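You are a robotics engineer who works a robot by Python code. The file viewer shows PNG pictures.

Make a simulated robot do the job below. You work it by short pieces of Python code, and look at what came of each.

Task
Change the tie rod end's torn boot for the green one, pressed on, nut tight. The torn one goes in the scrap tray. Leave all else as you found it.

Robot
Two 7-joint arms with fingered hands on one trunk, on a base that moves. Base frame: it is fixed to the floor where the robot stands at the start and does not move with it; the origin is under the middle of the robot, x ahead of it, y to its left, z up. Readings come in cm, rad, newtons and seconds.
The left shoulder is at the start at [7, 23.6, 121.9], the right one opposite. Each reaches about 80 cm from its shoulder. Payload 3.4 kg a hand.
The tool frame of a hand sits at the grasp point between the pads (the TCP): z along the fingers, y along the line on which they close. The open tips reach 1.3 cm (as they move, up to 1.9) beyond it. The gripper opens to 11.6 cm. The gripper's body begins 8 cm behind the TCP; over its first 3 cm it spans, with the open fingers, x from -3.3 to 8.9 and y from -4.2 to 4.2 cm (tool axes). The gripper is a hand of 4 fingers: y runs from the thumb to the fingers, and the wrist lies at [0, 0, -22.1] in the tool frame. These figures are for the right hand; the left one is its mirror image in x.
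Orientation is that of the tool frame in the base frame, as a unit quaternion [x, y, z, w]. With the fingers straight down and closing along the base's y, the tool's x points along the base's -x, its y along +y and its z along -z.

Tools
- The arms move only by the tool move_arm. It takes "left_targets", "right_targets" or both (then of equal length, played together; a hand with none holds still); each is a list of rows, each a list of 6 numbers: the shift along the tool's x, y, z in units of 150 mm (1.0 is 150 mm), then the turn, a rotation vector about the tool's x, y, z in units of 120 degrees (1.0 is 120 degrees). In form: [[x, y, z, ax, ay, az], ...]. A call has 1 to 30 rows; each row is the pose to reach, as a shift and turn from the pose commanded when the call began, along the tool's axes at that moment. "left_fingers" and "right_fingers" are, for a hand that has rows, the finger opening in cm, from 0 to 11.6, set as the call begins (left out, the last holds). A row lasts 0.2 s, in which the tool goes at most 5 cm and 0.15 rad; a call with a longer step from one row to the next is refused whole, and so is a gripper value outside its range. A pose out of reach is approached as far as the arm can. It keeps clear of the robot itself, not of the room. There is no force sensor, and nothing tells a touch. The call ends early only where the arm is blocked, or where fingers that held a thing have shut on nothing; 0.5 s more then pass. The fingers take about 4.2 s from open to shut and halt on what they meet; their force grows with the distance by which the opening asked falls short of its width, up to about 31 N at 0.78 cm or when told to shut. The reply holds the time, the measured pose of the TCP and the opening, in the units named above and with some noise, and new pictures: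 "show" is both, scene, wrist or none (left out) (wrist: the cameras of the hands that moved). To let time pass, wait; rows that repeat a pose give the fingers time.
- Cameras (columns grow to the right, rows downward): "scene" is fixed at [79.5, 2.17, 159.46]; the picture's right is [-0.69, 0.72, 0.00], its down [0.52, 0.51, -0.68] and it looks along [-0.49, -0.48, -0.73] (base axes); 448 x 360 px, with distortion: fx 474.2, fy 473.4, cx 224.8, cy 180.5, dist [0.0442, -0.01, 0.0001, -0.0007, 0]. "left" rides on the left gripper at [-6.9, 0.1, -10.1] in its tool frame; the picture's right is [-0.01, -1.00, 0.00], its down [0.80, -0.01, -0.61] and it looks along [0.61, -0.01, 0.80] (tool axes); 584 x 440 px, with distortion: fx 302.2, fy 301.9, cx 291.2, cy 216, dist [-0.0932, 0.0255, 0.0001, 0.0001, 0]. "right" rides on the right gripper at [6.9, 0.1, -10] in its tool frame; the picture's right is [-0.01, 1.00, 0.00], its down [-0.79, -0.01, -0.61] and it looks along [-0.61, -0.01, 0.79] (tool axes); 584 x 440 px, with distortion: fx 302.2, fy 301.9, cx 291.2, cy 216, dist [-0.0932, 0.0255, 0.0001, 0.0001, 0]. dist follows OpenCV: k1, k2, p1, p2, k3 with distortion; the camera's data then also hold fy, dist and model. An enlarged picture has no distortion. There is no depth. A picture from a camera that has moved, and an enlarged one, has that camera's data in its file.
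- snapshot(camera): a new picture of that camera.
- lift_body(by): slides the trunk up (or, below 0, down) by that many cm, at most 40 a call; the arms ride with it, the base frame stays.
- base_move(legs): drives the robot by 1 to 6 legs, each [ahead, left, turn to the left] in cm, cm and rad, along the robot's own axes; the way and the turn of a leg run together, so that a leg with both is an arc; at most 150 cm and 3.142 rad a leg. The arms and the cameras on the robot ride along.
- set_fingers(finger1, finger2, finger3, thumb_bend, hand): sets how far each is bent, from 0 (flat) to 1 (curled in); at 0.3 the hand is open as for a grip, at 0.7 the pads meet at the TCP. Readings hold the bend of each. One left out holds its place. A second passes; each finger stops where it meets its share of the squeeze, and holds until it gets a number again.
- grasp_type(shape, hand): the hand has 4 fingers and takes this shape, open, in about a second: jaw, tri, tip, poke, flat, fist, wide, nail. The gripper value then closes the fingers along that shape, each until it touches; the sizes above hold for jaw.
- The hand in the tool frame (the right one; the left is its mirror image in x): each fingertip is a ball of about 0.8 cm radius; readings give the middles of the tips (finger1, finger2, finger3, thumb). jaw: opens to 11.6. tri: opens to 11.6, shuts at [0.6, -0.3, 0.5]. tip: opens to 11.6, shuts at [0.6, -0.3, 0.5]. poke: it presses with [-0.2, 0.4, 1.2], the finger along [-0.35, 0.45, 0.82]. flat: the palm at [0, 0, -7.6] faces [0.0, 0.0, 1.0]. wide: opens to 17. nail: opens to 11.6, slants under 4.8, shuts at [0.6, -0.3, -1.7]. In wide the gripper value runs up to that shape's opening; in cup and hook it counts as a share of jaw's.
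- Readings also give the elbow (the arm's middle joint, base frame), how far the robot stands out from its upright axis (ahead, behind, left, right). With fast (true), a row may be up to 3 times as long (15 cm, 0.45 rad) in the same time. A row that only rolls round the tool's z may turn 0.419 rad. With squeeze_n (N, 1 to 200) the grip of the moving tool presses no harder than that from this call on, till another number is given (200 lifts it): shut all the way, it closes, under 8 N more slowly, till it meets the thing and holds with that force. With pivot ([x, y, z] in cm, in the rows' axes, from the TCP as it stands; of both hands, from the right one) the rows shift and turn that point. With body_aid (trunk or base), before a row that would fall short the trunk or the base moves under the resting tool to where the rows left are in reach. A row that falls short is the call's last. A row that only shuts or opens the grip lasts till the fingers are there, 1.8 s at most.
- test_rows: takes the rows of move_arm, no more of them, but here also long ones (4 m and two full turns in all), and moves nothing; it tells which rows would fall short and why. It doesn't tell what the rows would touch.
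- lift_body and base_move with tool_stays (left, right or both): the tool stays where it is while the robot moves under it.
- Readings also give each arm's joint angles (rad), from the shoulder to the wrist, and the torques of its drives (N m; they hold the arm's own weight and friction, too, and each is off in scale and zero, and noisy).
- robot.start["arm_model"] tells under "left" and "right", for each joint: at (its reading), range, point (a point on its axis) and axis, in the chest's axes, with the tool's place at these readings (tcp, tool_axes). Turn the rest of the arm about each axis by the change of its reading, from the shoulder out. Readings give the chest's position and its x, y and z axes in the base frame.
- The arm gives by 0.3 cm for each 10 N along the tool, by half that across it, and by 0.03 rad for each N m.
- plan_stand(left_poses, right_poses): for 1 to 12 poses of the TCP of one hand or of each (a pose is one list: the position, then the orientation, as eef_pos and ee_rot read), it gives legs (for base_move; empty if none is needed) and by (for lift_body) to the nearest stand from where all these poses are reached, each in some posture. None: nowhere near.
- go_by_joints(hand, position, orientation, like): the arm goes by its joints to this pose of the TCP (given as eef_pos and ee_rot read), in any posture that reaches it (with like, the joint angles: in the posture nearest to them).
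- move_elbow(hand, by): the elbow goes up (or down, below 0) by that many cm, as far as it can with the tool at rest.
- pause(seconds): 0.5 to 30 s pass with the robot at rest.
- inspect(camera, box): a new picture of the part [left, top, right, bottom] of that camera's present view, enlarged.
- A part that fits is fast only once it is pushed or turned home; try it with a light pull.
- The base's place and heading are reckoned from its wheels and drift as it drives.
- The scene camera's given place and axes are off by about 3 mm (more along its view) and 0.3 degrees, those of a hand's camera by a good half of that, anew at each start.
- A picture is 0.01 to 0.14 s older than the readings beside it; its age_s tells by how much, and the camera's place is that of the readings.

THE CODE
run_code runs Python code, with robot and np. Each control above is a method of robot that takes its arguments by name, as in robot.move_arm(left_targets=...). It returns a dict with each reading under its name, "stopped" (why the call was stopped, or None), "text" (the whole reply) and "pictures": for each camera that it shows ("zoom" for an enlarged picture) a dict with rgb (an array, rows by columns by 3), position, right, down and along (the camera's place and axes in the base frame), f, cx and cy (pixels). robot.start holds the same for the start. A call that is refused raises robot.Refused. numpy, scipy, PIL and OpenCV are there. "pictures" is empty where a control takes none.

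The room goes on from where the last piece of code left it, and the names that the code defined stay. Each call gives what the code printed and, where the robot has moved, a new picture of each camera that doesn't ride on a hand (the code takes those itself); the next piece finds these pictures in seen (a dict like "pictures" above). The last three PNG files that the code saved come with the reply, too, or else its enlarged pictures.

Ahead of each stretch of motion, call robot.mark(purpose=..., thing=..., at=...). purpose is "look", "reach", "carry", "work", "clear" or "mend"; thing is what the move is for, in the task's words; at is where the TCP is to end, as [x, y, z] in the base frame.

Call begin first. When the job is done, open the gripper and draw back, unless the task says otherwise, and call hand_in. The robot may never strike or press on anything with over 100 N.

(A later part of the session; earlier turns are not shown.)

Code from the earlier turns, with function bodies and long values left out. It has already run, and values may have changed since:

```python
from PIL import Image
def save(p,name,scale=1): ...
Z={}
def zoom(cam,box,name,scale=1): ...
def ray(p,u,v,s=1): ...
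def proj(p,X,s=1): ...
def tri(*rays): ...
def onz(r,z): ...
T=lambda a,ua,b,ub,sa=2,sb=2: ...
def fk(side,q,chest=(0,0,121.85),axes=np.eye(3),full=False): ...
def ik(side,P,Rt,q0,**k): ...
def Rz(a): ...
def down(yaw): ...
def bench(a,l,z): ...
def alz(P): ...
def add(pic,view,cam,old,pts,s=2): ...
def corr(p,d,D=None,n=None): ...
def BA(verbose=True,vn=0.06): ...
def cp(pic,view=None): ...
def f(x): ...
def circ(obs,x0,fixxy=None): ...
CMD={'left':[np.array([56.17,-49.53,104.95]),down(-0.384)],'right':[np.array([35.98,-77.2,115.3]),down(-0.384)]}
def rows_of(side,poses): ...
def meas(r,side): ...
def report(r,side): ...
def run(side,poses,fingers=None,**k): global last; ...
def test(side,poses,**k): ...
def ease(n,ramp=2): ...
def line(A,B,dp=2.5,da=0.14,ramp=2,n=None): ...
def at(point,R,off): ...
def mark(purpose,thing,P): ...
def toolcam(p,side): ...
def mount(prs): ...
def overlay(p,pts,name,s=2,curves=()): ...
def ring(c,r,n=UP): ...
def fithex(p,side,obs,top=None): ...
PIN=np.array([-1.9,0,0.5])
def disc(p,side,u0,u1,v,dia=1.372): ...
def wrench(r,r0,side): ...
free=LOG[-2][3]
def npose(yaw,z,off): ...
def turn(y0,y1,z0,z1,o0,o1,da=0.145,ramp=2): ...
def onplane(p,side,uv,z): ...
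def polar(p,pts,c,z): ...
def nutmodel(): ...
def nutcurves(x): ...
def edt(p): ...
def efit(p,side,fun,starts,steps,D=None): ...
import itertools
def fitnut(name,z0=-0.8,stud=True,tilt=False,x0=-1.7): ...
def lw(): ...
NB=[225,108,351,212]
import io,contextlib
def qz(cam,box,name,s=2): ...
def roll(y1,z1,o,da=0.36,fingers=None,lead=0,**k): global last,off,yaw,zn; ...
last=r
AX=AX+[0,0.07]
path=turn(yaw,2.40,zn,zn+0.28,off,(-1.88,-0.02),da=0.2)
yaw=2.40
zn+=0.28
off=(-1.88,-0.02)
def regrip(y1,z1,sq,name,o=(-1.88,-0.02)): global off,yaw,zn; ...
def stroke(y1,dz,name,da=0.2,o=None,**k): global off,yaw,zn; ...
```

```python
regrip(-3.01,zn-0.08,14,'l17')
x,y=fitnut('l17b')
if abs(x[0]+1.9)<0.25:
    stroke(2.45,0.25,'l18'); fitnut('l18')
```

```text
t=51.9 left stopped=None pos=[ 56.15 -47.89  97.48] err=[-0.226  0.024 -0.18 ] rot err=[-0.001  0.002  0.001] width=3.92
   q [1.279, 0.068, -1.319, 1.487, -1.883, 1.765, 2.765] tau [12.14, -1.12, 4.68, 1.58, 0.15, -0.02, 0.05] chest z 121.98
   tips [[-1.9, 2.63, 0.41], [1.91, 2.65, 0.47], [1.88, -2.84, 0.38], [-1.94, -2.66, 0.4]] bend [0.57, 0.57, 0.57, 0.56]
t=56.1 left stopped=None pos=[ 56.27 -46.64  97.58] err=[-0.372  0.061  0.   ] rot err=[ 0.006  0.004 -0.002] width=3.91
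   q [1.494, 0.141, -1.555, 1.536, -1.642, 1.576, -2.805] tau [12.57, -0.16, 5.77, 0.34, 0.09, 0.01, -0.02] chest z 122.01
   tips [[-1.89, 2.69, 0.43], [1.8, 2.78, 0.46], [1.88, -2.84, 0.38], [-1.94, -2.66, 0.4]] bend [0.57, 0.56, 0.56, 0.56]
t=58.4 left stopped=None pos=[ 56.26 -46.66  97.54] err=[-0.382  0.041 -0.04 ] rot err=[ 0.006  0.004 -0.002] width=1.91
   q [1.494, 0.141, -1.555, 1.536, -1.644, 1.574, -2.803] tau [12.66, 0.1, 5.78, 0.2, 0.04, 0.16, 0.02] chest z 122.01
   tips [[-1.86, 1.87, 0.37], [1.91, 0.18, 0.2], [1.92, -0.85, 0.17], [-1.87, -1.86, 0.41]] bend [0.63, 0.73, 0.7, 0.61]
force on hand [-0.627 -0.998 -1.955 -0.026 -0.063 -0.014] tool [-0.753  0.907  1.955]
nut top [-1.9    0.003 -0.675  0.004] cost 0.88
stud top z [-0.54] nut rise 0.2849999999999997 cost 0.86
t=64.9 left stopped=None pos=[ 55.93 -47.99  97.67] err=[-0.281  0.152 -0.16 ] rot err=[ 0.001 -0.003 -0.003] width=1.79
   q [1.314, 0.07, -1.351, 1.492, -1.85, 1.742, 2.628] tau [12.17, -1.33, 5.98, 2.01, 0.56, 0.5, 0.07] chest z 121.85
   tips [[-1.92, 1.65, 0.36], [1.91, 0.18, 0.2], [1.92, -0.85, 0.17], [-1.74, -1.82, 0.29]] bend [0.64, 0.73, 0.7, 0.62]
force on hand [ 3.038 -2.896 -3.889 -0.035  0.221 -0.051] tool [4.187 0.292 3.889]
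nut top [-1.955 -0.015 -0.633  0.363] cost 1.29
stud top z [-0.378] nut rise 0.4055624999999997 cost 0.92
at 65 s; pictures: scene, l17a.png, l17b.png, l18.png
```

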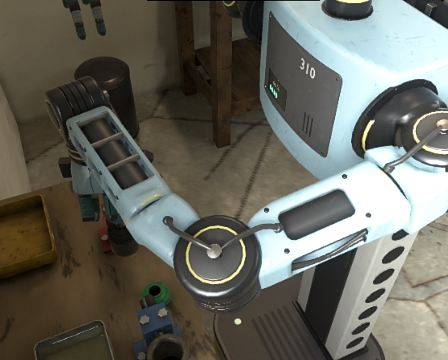

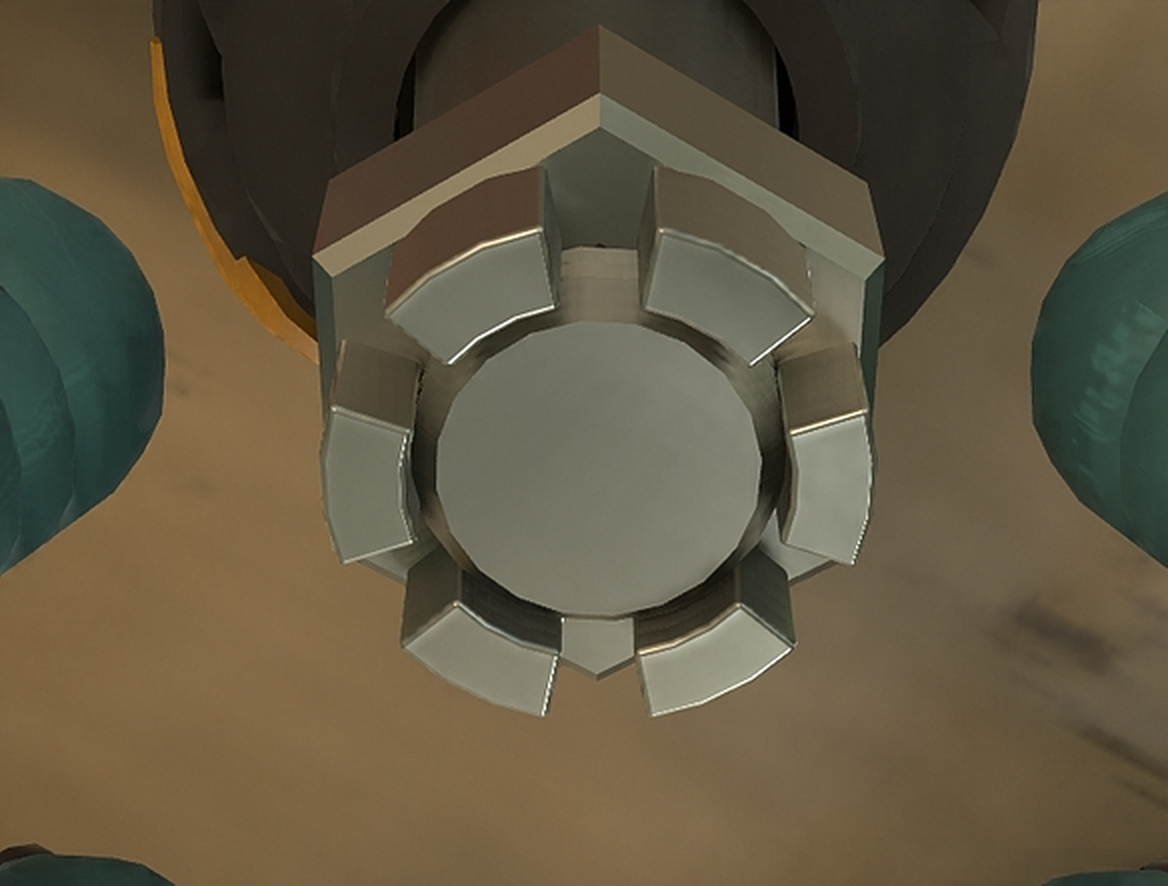

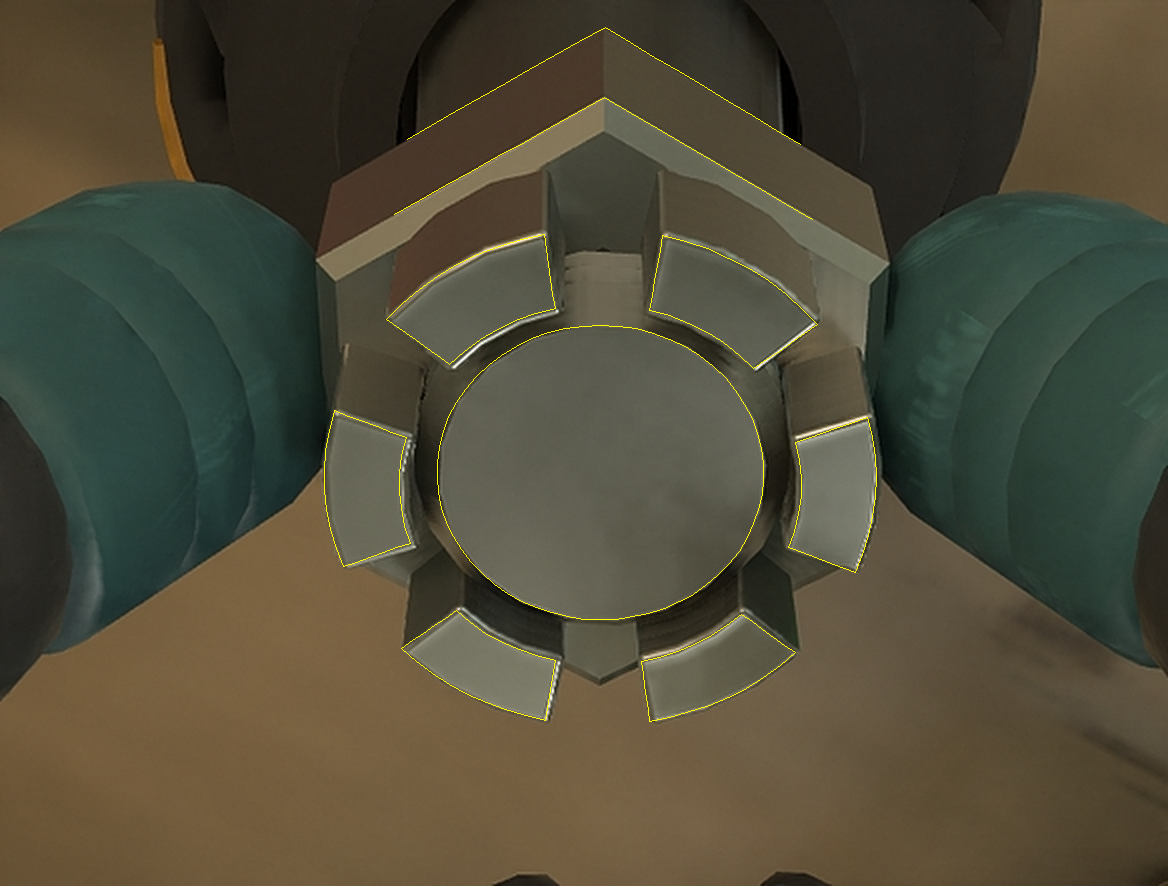

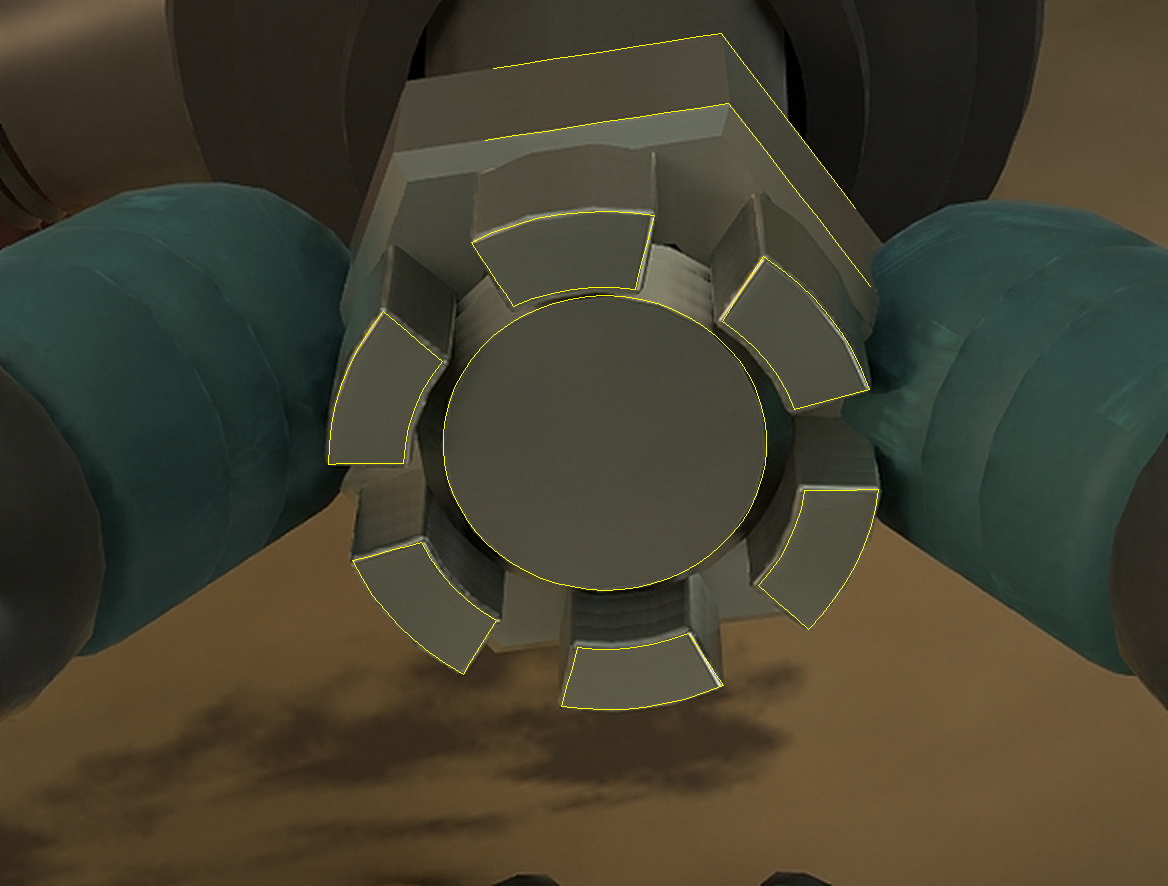

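```python
regrip(-2.66,zn-0.17,14,'l19')
x,y=fitnut('l19b')
if abs(x[0]+1.9)<0.25:
    stroke(2.58,0.25,'l20'); fitnut('l20')
```

```text
t=66.3 left stopped=None pos=[ 55.9  -48.15  97.85] err=[-0.311 -0.008  0.02 ] rot err=[ 0.002 -0.001 -0.004] width=3.91
   q [1.316, 0.066, -1.351, 1.487, -1.848, 1.745, 2.628] tau [11.84, -1.39, 5.57, 1.06, 0.11, 0.04, 0.0] chest z 121.93
   tips [[-1.87, 2.73, 0.38], [1.94, 2.68, 0.34], [1.9, -2.72, 0.54], [-1.87, -2.81, 0.42]] bend [0.57, 0.57, 0.57, 0.56]
t=70.3 left stopped=None pos=[ 56.26 -45.95  97.6 ] err=[-0.191  0.125 -0.06 ] rot err=[0.01  0.002 0.001] width=3.96
   q [1.497, 0.161, -1.553, 1.569, -1.641, 1.581, -2.436] tau [12.61, -0.88, 5.48, 0.07, 0.1, -0.03, 0.01] chest z 121.9
   tips [[-1.87, 2.73, 0.38], [1.94, 2.68, 0.34], [1.88, -2.83, 0.46], [-1.87, -2.81, 0.42]] bend [0.57, 0.57, 0.56, 0.56]
t=73.3 left stopped=None pos=[ 56.26 -45.97  97.56] err=[-0.191  0.105 -0.1  ] rot err=[ 0.009 -0.002  0.003] width=1.37
   q [1.497, 0.161, -1.553, 1.571, -1.642, 1.581, -2.433] tau [12.52, 0.21, 5.92, 0.19, 0.09, 0.05, 0.0] chest z 121.89
   tips [[-1.93, 1.69, 0.37], [1.86, 0.3, 0.41], [1.92, -0.63, 0.4], [-1.74, -1.75, 0.42]] bend [0.64, 0.72, 0.71, 0.62]
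force on hand [-0.594 -0.665 -1.888 -0.004 -0.119  0.002] tool [-0.834  0.315  1.888]
nut top [-1.941 -0.004 -0.727 -0.545] cost 1.02
stud top z [-0.479] nut rise 0.39843749999999956 cost 0.65
t=79.6 left stopped=None pos=[ 56.2  -47.91  97.7 ] err=[-0.156  0.036 -0.21 ] rot err=[-0.002 -0.001 -0.004] width=1.38
   q [1.307, 0.077, -1.344, 1.496, -1.857, 1.745, 2.756] tau [12.77, -1.55, 6.63, 2.47, 0.25, 0.03, 0.1] chest z 122.01
   tips [[-1.93, 1.69, 0.37], [1.86, 0.3, 0.41], [1.92, -0.63, 0.4], [-1.83, -1.82, 0.4]] bend [0.64, 0.72, 0.71, 0.62]
force on hand [ 2.595 -0.759 -4.855  0.005  0.323 -0.076] tool [ 2.601 -0.739  4.855]
nut top [-1.929 -0.022 -0.712  0.533] cost 1.16
stud top z [-0.331] nut rise 0.5313749999999993 cost 1.55
at 80 s; pictures: scene, l19a.png, l19b.png, l20.png
```

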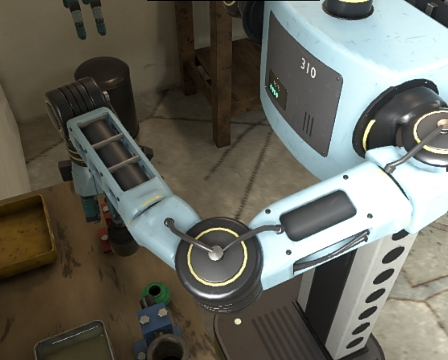

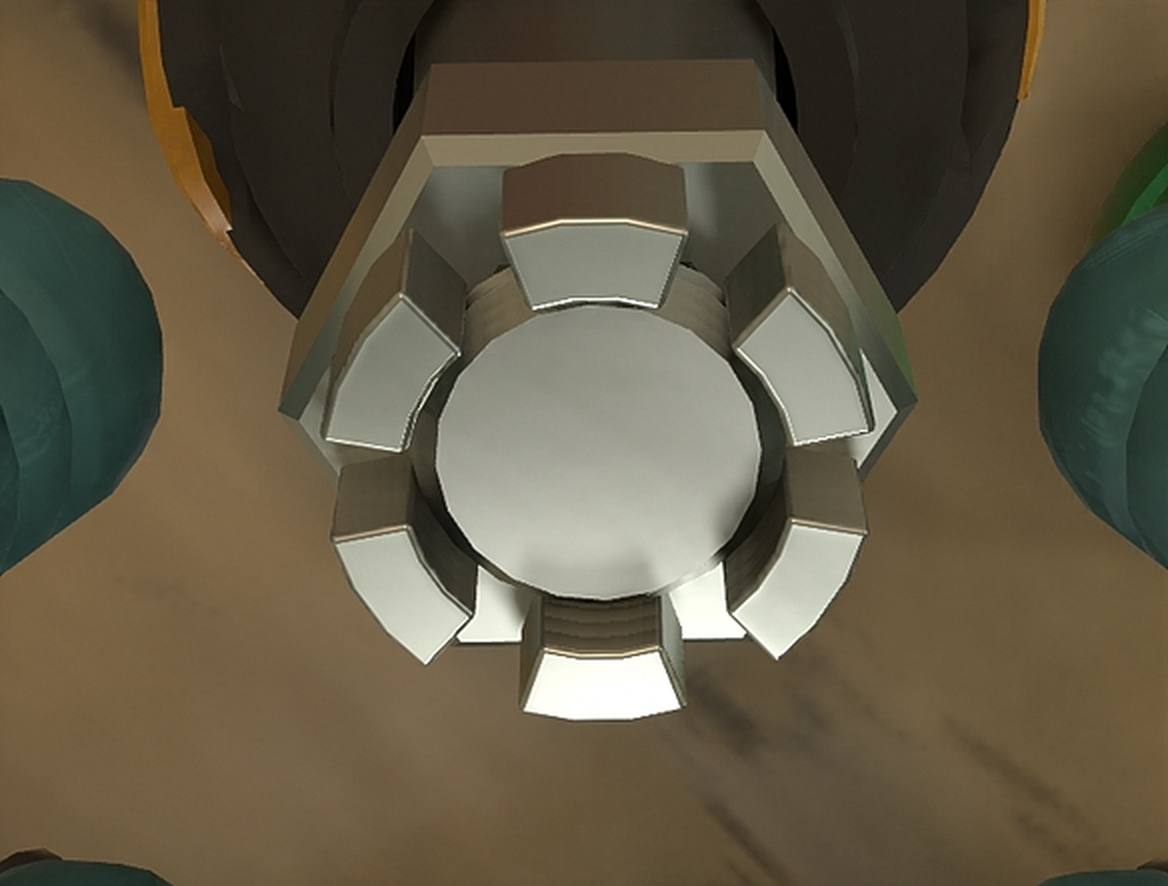

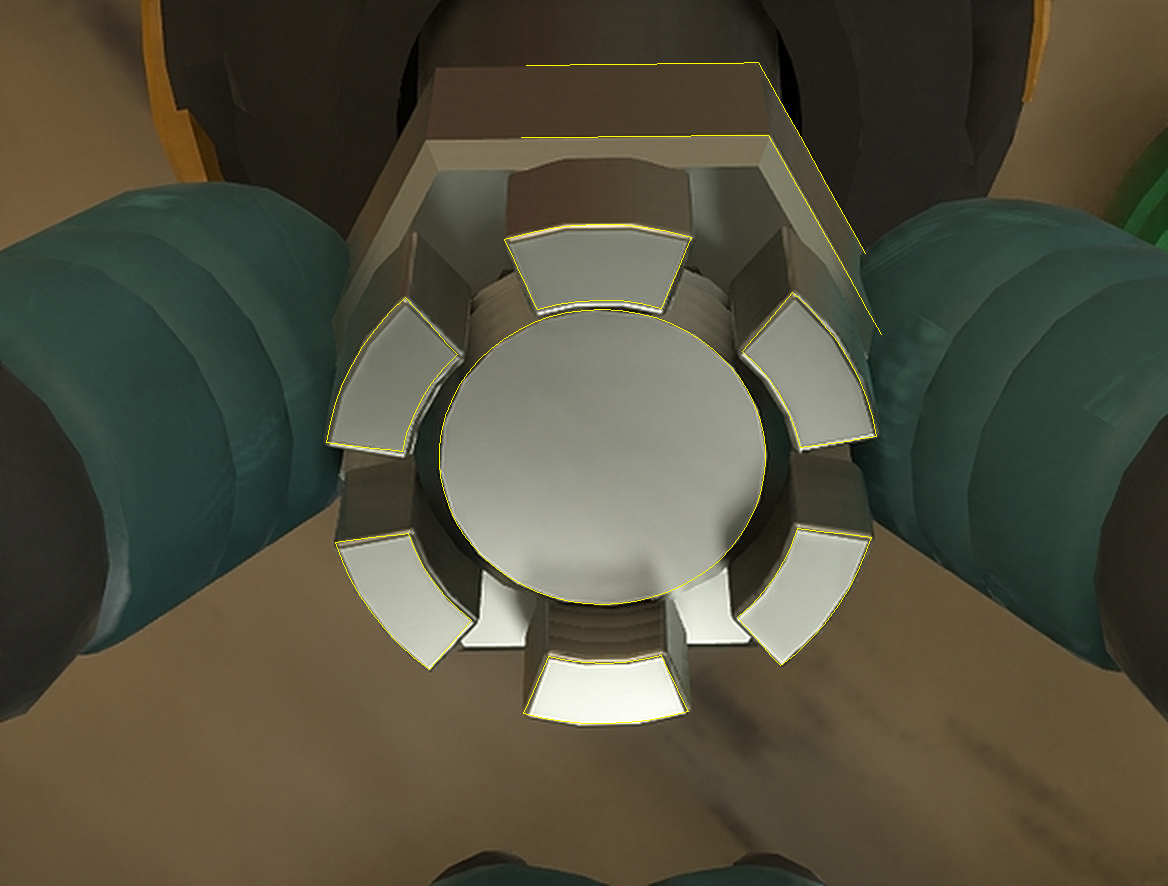

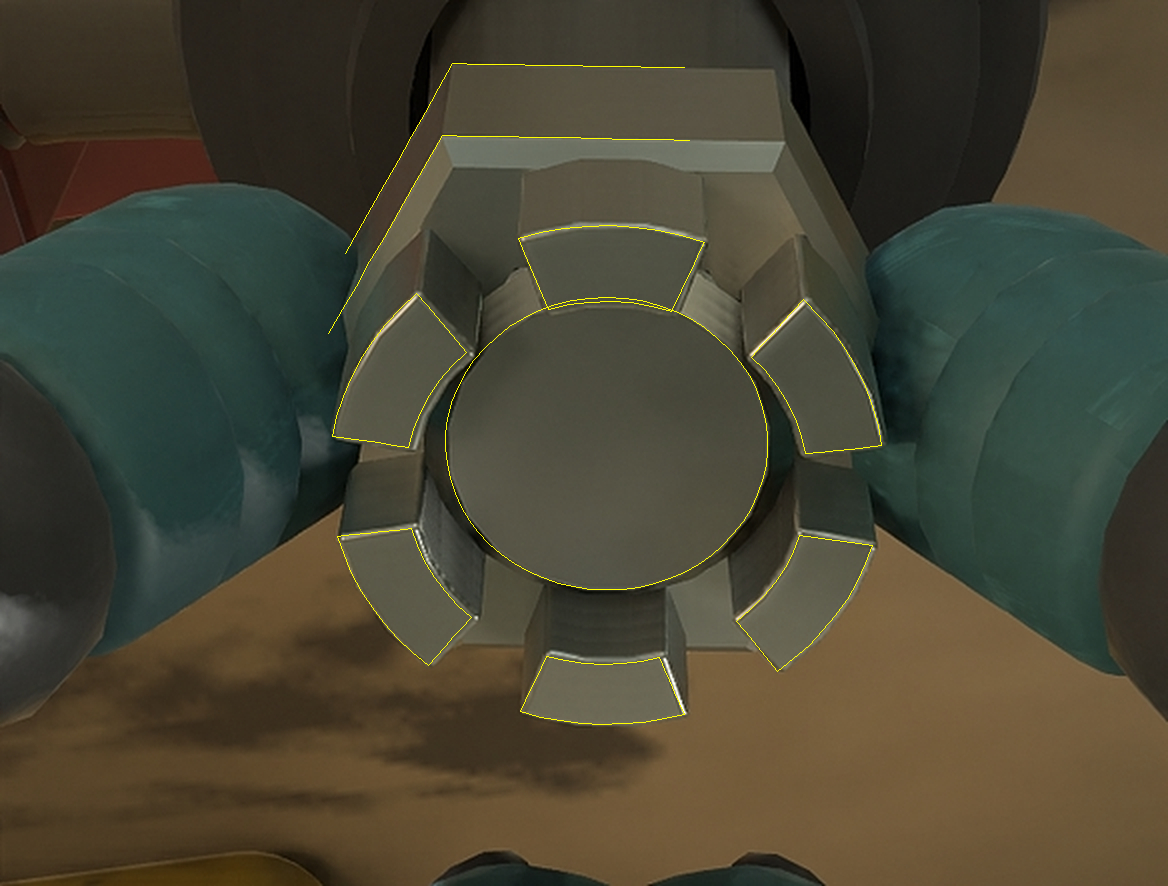

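```python
def regrip(y1,z1,name,o=(-1.86,0.0),w=1.6,sq=200):
    global yaw,zn,off
    mark('work','nut',npose(y1,z1,o)[0])
    path=[tuple(CMD['left'])]*3+turn(yaw,y1,zn,z1,off,o,da=0.38); r=run('left',path,fingers=3.7,fast=True); yaw,zn,off=y1,z1,o
    assert r['stopped'] is None
    run('left',[tuple(CMD['left'])],fingers=w,squeeze_n=sq); lw()
    qz('left',NB,name)
regrip(-2.66,zn-0.1,'l21')
x,y=fitnut('l21')
```

```text
t=84.9 left stopped=None pos=[ 56.28 -46.    97.64] err=[-0.144  0.066 -0.17 ] rot err=[0.01  0.002 0.003] width=3.77
   q [1.496, 0.161, -1.552, 1.571, -1.644, 1.583, -2.436] tau [12.51, -0.95, 5.59, 0.12, 0.0, -0.04, -0.01] chest z 121.99
   tips [[-1.88, 2.65, 0.48], [1.88, 2.59, 0.53], [1.96, -2.61, 0.52], [-1.89, -2.65, 0.42]] bend [0.57, 0.58, 0.57, 0.57]
t=86.3 left stopped=None pos=[ 56.05 -45.89  97.62] err=[-0.374  0.176 -0.19 ] rot err=[ 0.008 -0.     0.003] width=1.83
   q [1.496, 0.164, -1.552, 1.576, -1.646, 1.583, -2.435] tau [13.06, -0.48, 6.08, -0.55, 0.03, -0.02, -0.02] chest z 121.99
   tips [[-1.86, 1.74, 0.42], [1.92, 0.53, -0.04], [1.88, -0.62, 0.02], [-1.92, -1.61, 0.46]] bend [0.63, 0.73, 0.72, 0.63]
force on hand [-1.135  0.222 -2.388 -0.105 -0.182  0.016] tool [-0.903 -0.723  2.388]
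nut top [-1.994  0.109 -0.75  -0.516] cost 1.09
stud top z [-0.377] nut rise 0.5223749999999994 cost 1.33
at 86 s; pictures: scene, l21.png
```

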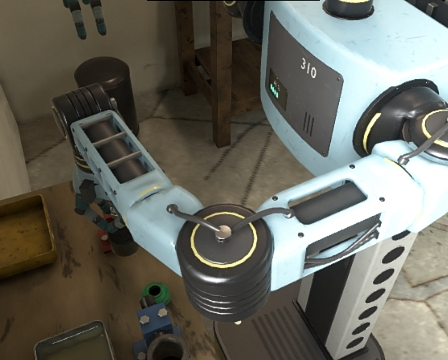

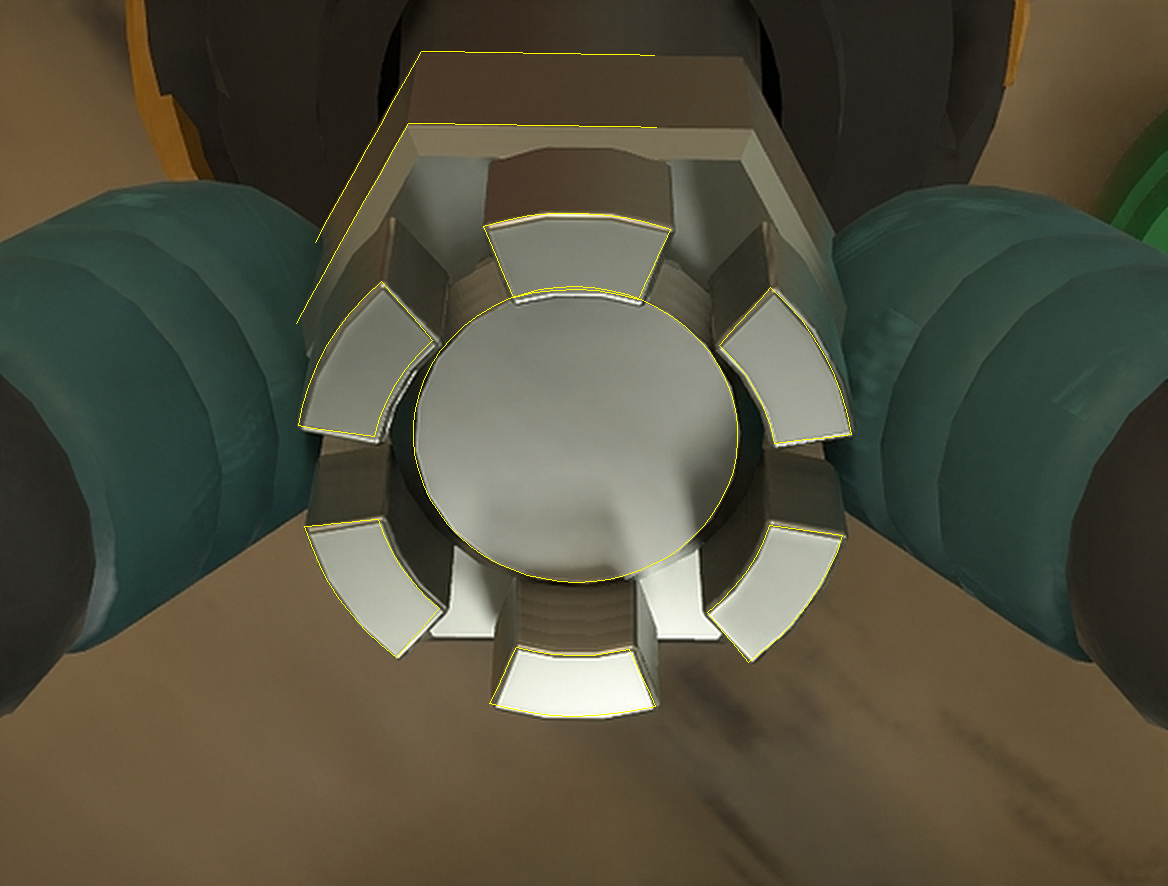

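```python
stroke(2.58,0.25,'l22',da=0.25,o=(-1.93,0.08)); fitnut('l22')
```

```text
t=91.6 left stopped=None pos=[ 56.21 -47.76  97.97] err=[-0.242  0.128 -0.09 ] rot err=[-0.001  0.002  0.   ] width=1.73
   q [1.314, 0.079, -1.346, 1.494, -1.847, 1.745, 2.756] tau [13.25, -1.76, 6.28, 2.29, 0.31, -0.08, 0.13] chest z 122.02
   tips [[-1.91, 1.76, 0.48], [1.9, 0.61, -0.05], [1.95, -0.73, 0.03], [-1.91, -1.67, 0.44]] bend [0.63, 0.72, 0.71, 0.63]
force on hand [ 2.807 -0.2   -4.4   -0.024  0.305 -0.105] tool [ 2.482 -1.326  4.4  ]
nut top [-1.994  0.063 -0.599 -0.477] cost 1.13
stud top z [-0.095] nut rise 0.6534374999999991 cost 1.26
at 92 s; pictures: scene, l22.png
```

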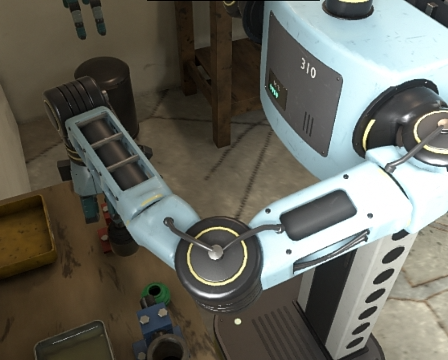

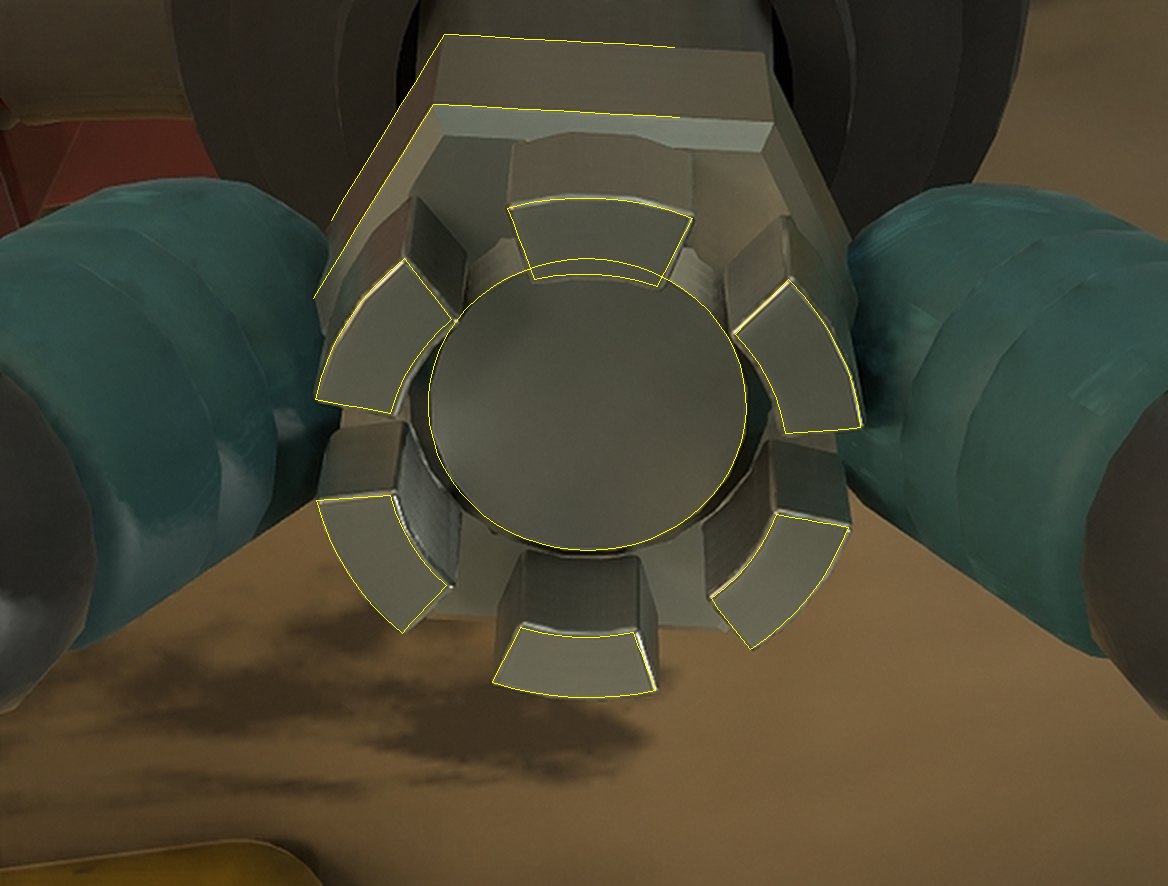

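```python
def fitnut(name,rise=0.0,z0=-0.7,tilt=False,x0=-1.9,stud=True):
    p=Z[name]; D=edt(p)
    st=list(itertools.product(x0+np.arange(-.42,.43,.06),np.arange(-.3,.31,.06),[z0-.25,z0,z0+.25],np.arange(-.5,.53,.1)))
    c,x=efit(p,'left',nutcurves,st,[.05,.05,.15,.05],D)
    if tilt: c,x=efit(p,'left',nutcurves,[np.r_[x,a,b] for a in(-.05,0,.05) for b in (-.1,0,.1)],[.03,.03,.1,.03,.05,.05],D)
    x[3]=x[3]%(np.pi/3)
    cur=nutcurves(x); print(name,'nut top',x,'cost',round(c,2)); rs=None
    if stud:
        g=lambda y:[ring([x[0],x[1],y[0]],0.686)]
        def h(y):
            a=g(y)[0]; return [a[a[:,0]>x[0]+0.1]]
        c2,y=efit(p,'left',h,[[x[2]-0.216+rise+d] for d in np.arange(-.1,.25,.02)],[.03],D); cur+=h(y); rs=y[0]-x[2]+0.216
        print('   stud top z',y,'nut rise',round(rs,3),'expected',round(rise,3),'cost',round(c2,2))
    overlay(toolcam(p,'left'),[],name+'.png',curves=cur); return x,rs
TOT=29.66; rel=0.57; ntop=-0.6; k=23
def unscrew():
    global TOT,rel,ntop,k
    y1=yaw-(rel-0.5)-5*np.pi/3
    if y1<-3.08: y1+=np.pi/3
    with contextlib.redirect_stdout(io.StringIO()): regrip(y1,zn-0.11,f'l{k}')
    x,_=fitnut(f'l{k}',TOT*0.0242); assert abs(x[0]+1.9)<0.25 and abs(x[3]-0.52)<0.2
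    stroke(2.6,0.24,f'l{k+1}',da=0.25,o=((x[0]-1.86)/2,x[1]*0.7))
    x2,rs=fitnut(f'l{k+1}',(TOT+2.6-y1)*0.0242); TOT+=2.6-y1-(x2[3]-x[3]); rel=x2[3]; k+=2
    fz=wrench(last,free,'left')[2]; print('turns',TOT/2/np.pi,'fz',fz)
    return abs(rs-TOT*0.0242)<0.05 and fz<-2
ok=unscrew()
if ok: ok=unscrew()
print(ok); qz('scene',[80,170,160,260],'s24',2)
```

```text
l23 nut top [-1.949 -0.005 -0.752  0.502] cost 1.06
   stud top z [-0.241] nut rise 0.727 expected 0.718 cost 1.38
t=104.0 left stopped=None pos=[ 56.1  -47.98  98.08] err=[-0.306 -0.067 -0.11 ] rot err=[ 0.002 -0.001  0.001] width=1.92
   q [1.323, 0.072, -1.351, 1.482, -1.84, 1.744, 2.773] tau [13.45, -0.61, 5.98, 1.25, -0.14, -0.19, 0.08] chest z 122.04
   tips [[-1.91, 1.67, 0.42], [1.85, 0.7, 0.13], [1.91, -0.62, 0.08], [-1.96, -1.74, 0.33]] bend [0.64, 0.71, 0.72, 0.62]
force on hand [ 0.178  0.606 -2.736 -0.015  0.185 -0.059] tool [-0.16  -0.611  2.736]
l24 nut top [-1.98  -0.054 -0.702  0.498] cost 1.17
   stud top z [0.089] nut rise 1.007 expected 0.847 cost 1.14
turns 5.568788900805478 fz -2.73610148383076
False
at 104 s; pictures: scene, l23.png, l24.png, s24.png
```

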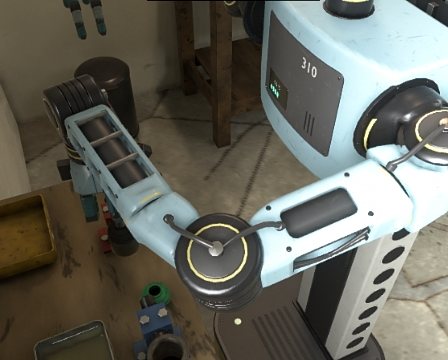

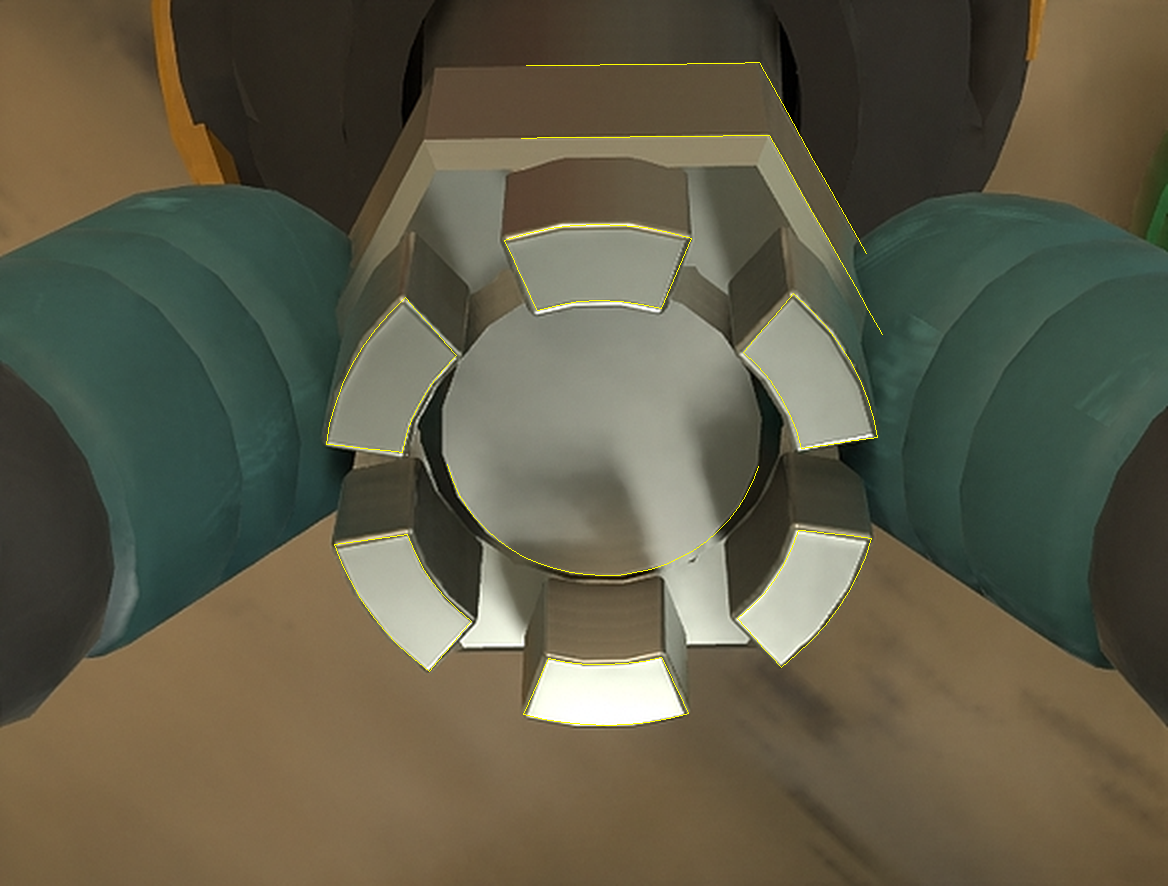

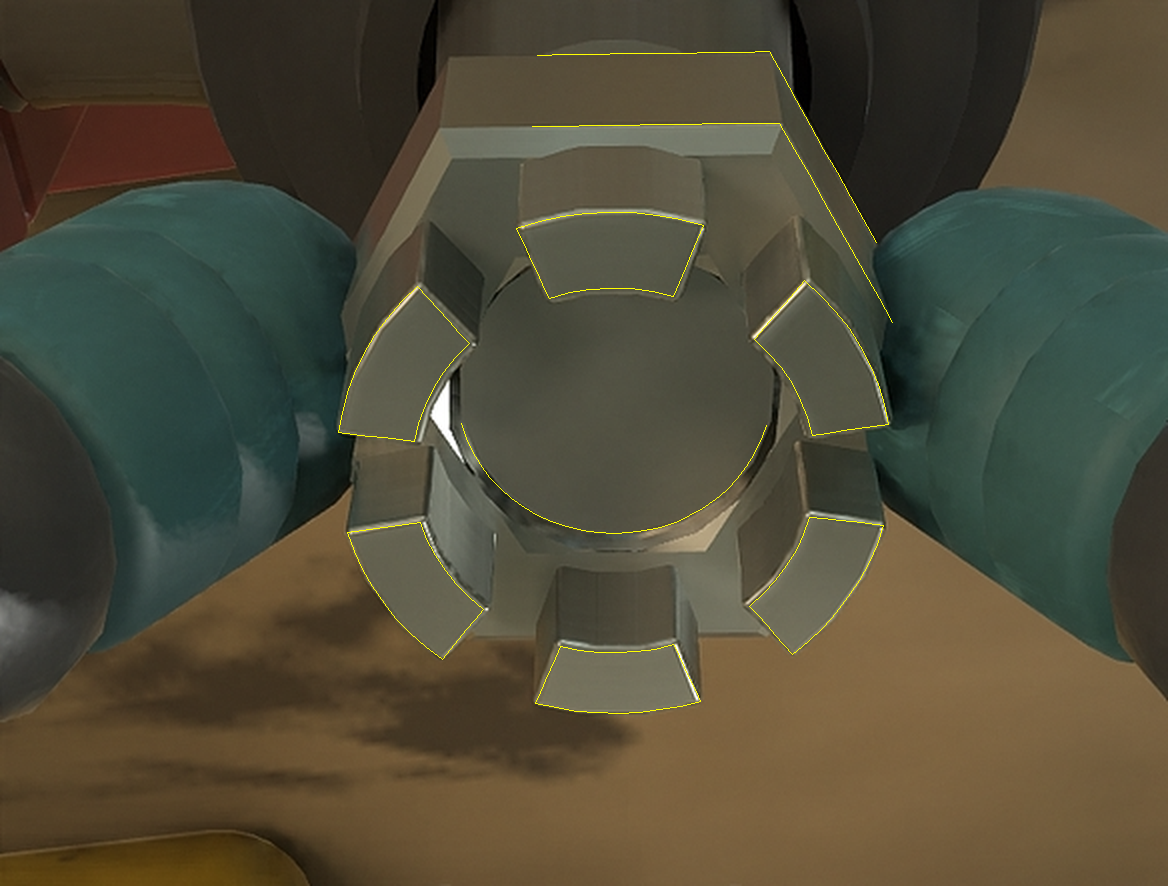

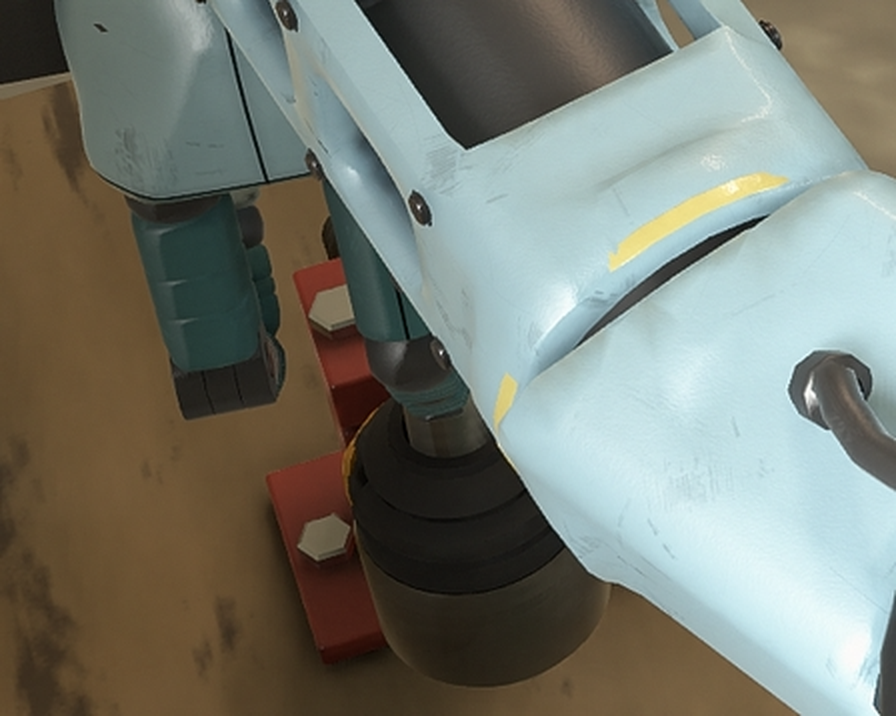

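```python
FREE=dict(yaw=yaw,zn=zn,off=off,AX=AX.copy(),cmd=(CMD['left'][0].copy(),CMD['left'][1].copy())); print(FREE)
PARK=at(bench(64,8,103),down(1.2),PIN)
mark('carry','nut',PARK[0])
path=[npose(yaw,zn+d,off) for d in (0.2,0.5,0.9,1.4,1.9,2.2)]
r=run('left',path); zn+=2.2; lw()
qz('left',NB,'l25'); fitnut('l25',stud=False,tilt=True)
qz('left',[205,60,375,215],'l25w')
qz('scene',[80,160,160,250],'s25',2)
```

```text
{'yaw': 2.6, 'zn': np.float64(97.69), 'off': (np.float64(-1.9046393291744521), np.float64(-0.0037774790968635543)), 'AX': array([ 54.776, -46.928]), 'cmd': (array([ 56.406, -47.913,  98.19 ]), array([[ 0.857, -0.516,  0.   ],
       [-0.516, -0.857,  0.   ],
       [ 0.   ,  0.   , -1.   ]]))}
t=105.7 left stopped=None pos=[ 56.11 -47.96 100.44] err=[-0.296 -0.047  0.05 ] rot err=[ 0.002 -0.001  0.001] width=1.83
   q [1.358, 0.07, -1.321, 1.491, -1.806, 1.782, 2.78] tau [12.84, -1.85, 5.65, 1.34, 0.13, 0.15, 0.05] chest z 122.05
   tips [[-1.91, 1.67, 0.42], [1.85, 0.7, 0.13], [1.91, -0.62, 0.08], [-1.96, -1.74, 0.33]] bend [0.64, 0.71, 0.71, 0.63]
force on hand [ 1.678 -0.525 -2.526 -0.126  0.289 -0.029] tool [ 1.708 -0.415  2.526]
l25 nut top [-1.924 -0.036  0.014  0.512  0.01  -0.053] cost 1.42
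at 106 s; pictures: scene, l25.png, l25w.png, s25.png
```

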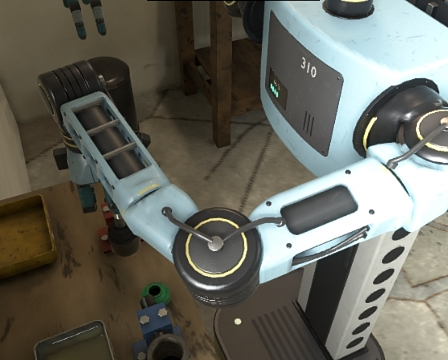

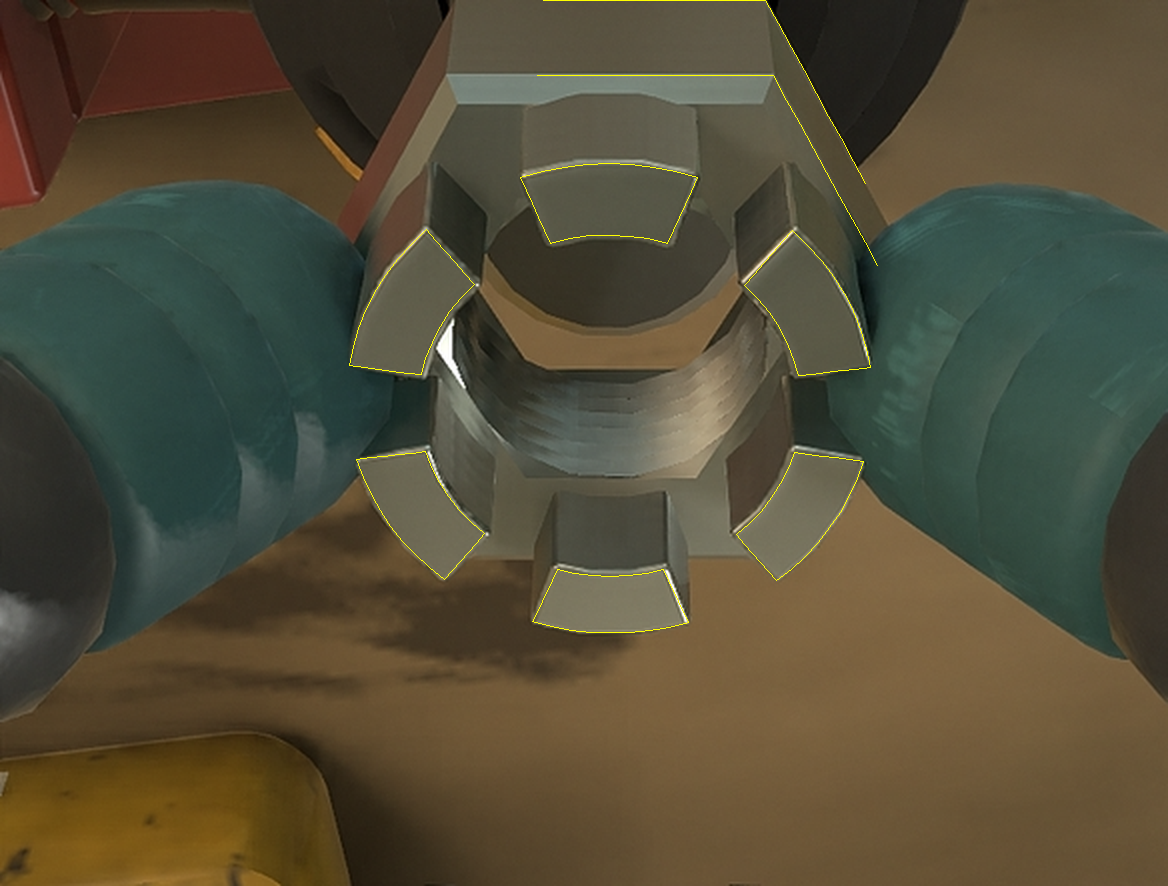

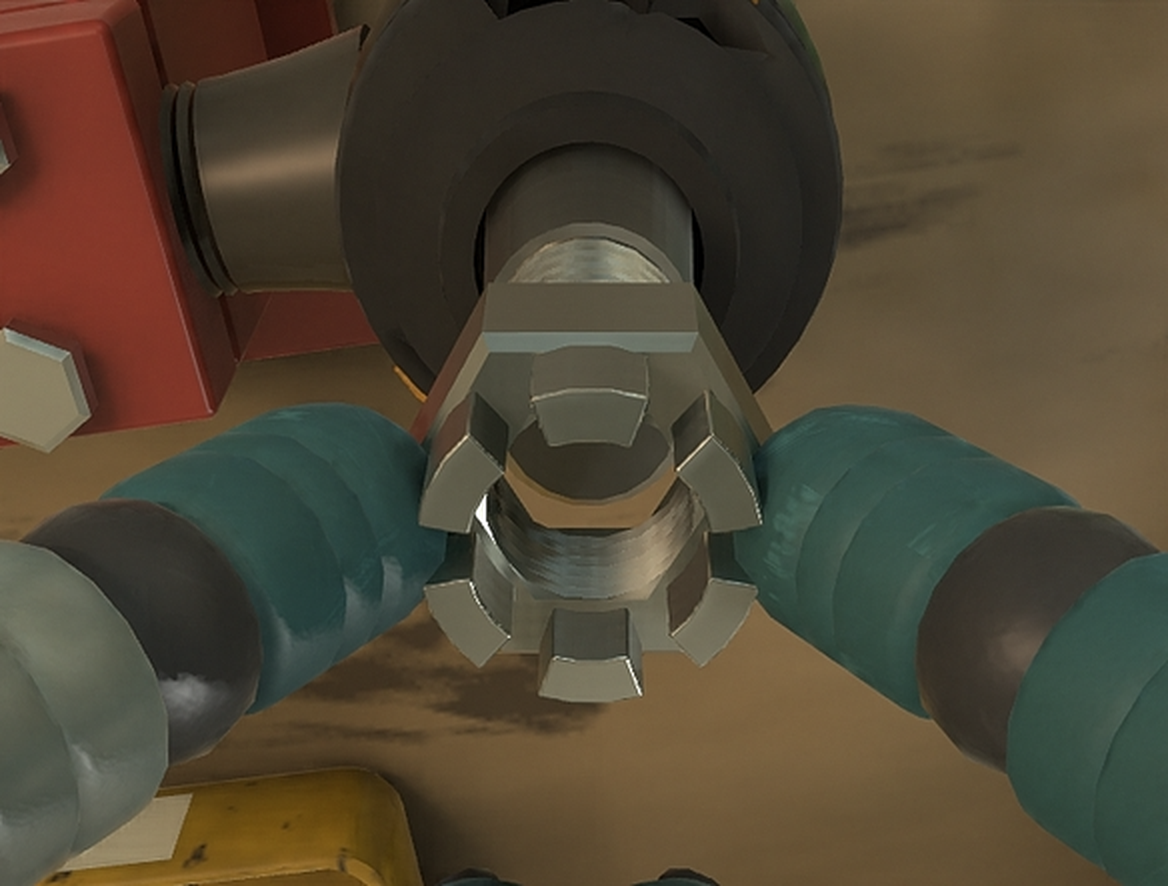

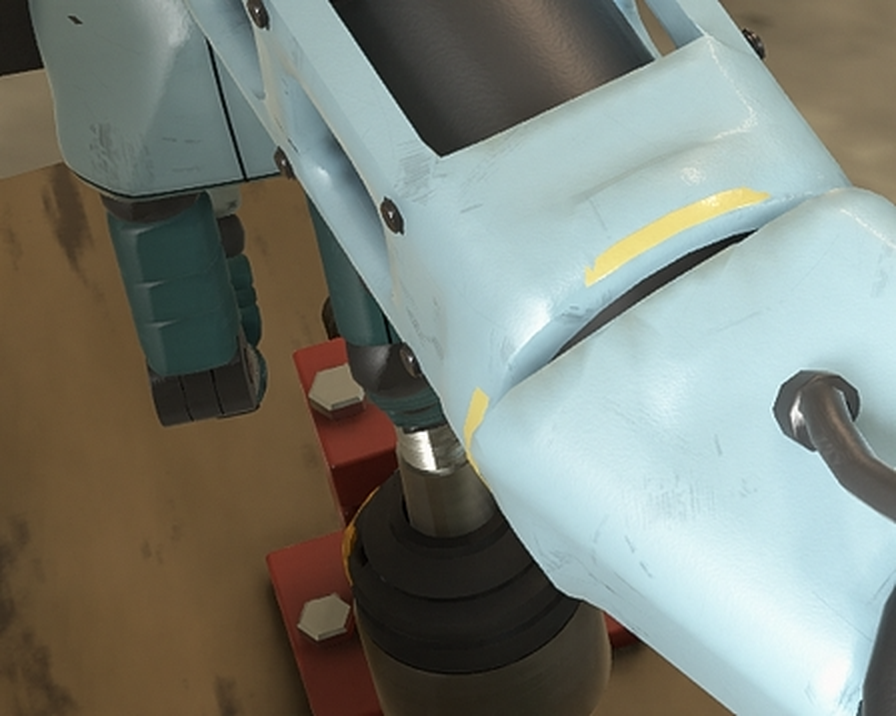

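```python
NB2=[225,95,351,205]
qz('left',NB2,'l26a'); fitnut('l26a',stud=False,tilt=True,z0=0)
r=robot.pause(seconds=2); last=r; report(r,'left')
qz('left',NB2,'l26'); fitnut('l26',stud=False,tilt=True,z0=0)
a=Z['l26a']['rgb'].astype(int); b=Z['l26']['rgb'].astype(int)
Image.fromarray(np.clip(128+2*(a-b),0,255).astype(np.uint8)).resize((1168,886)).save('diff.png')
```

```text
l26a nut top [-1.936 -0.037 -0.017  0.516  0.002 -0.059] cost 1.21
t=107.7 left stopped=None pos=[ 56.12 -47.95 100.44] err=[-0.286 -0.037  0.05 ] rot err=[ 0.002 -0.001  0.001] width=1.83
   q [1.358, 0.068, -1.321, 1.491, -1.806, 1.782, 2.782] tau [12.12, -1.31, 5.49, 1.26, 0.12, 0.03, -0.01] chest z 122.05
   tips [[-1.91, 1.67, 0.42], [1.85, 0.7, 0.13], [1.91, -0.62, 0.08], [-1.96, -1.74, 0.33]] bend [0.64, 0.71, 0.71, 0.63]
l26 nut top [-1.937 -0.03  -0.018  0.514  0.006 -0.059] cost 1.1
at 108 s; pictures: scene, l26a.png, l26.png, diff.png
```

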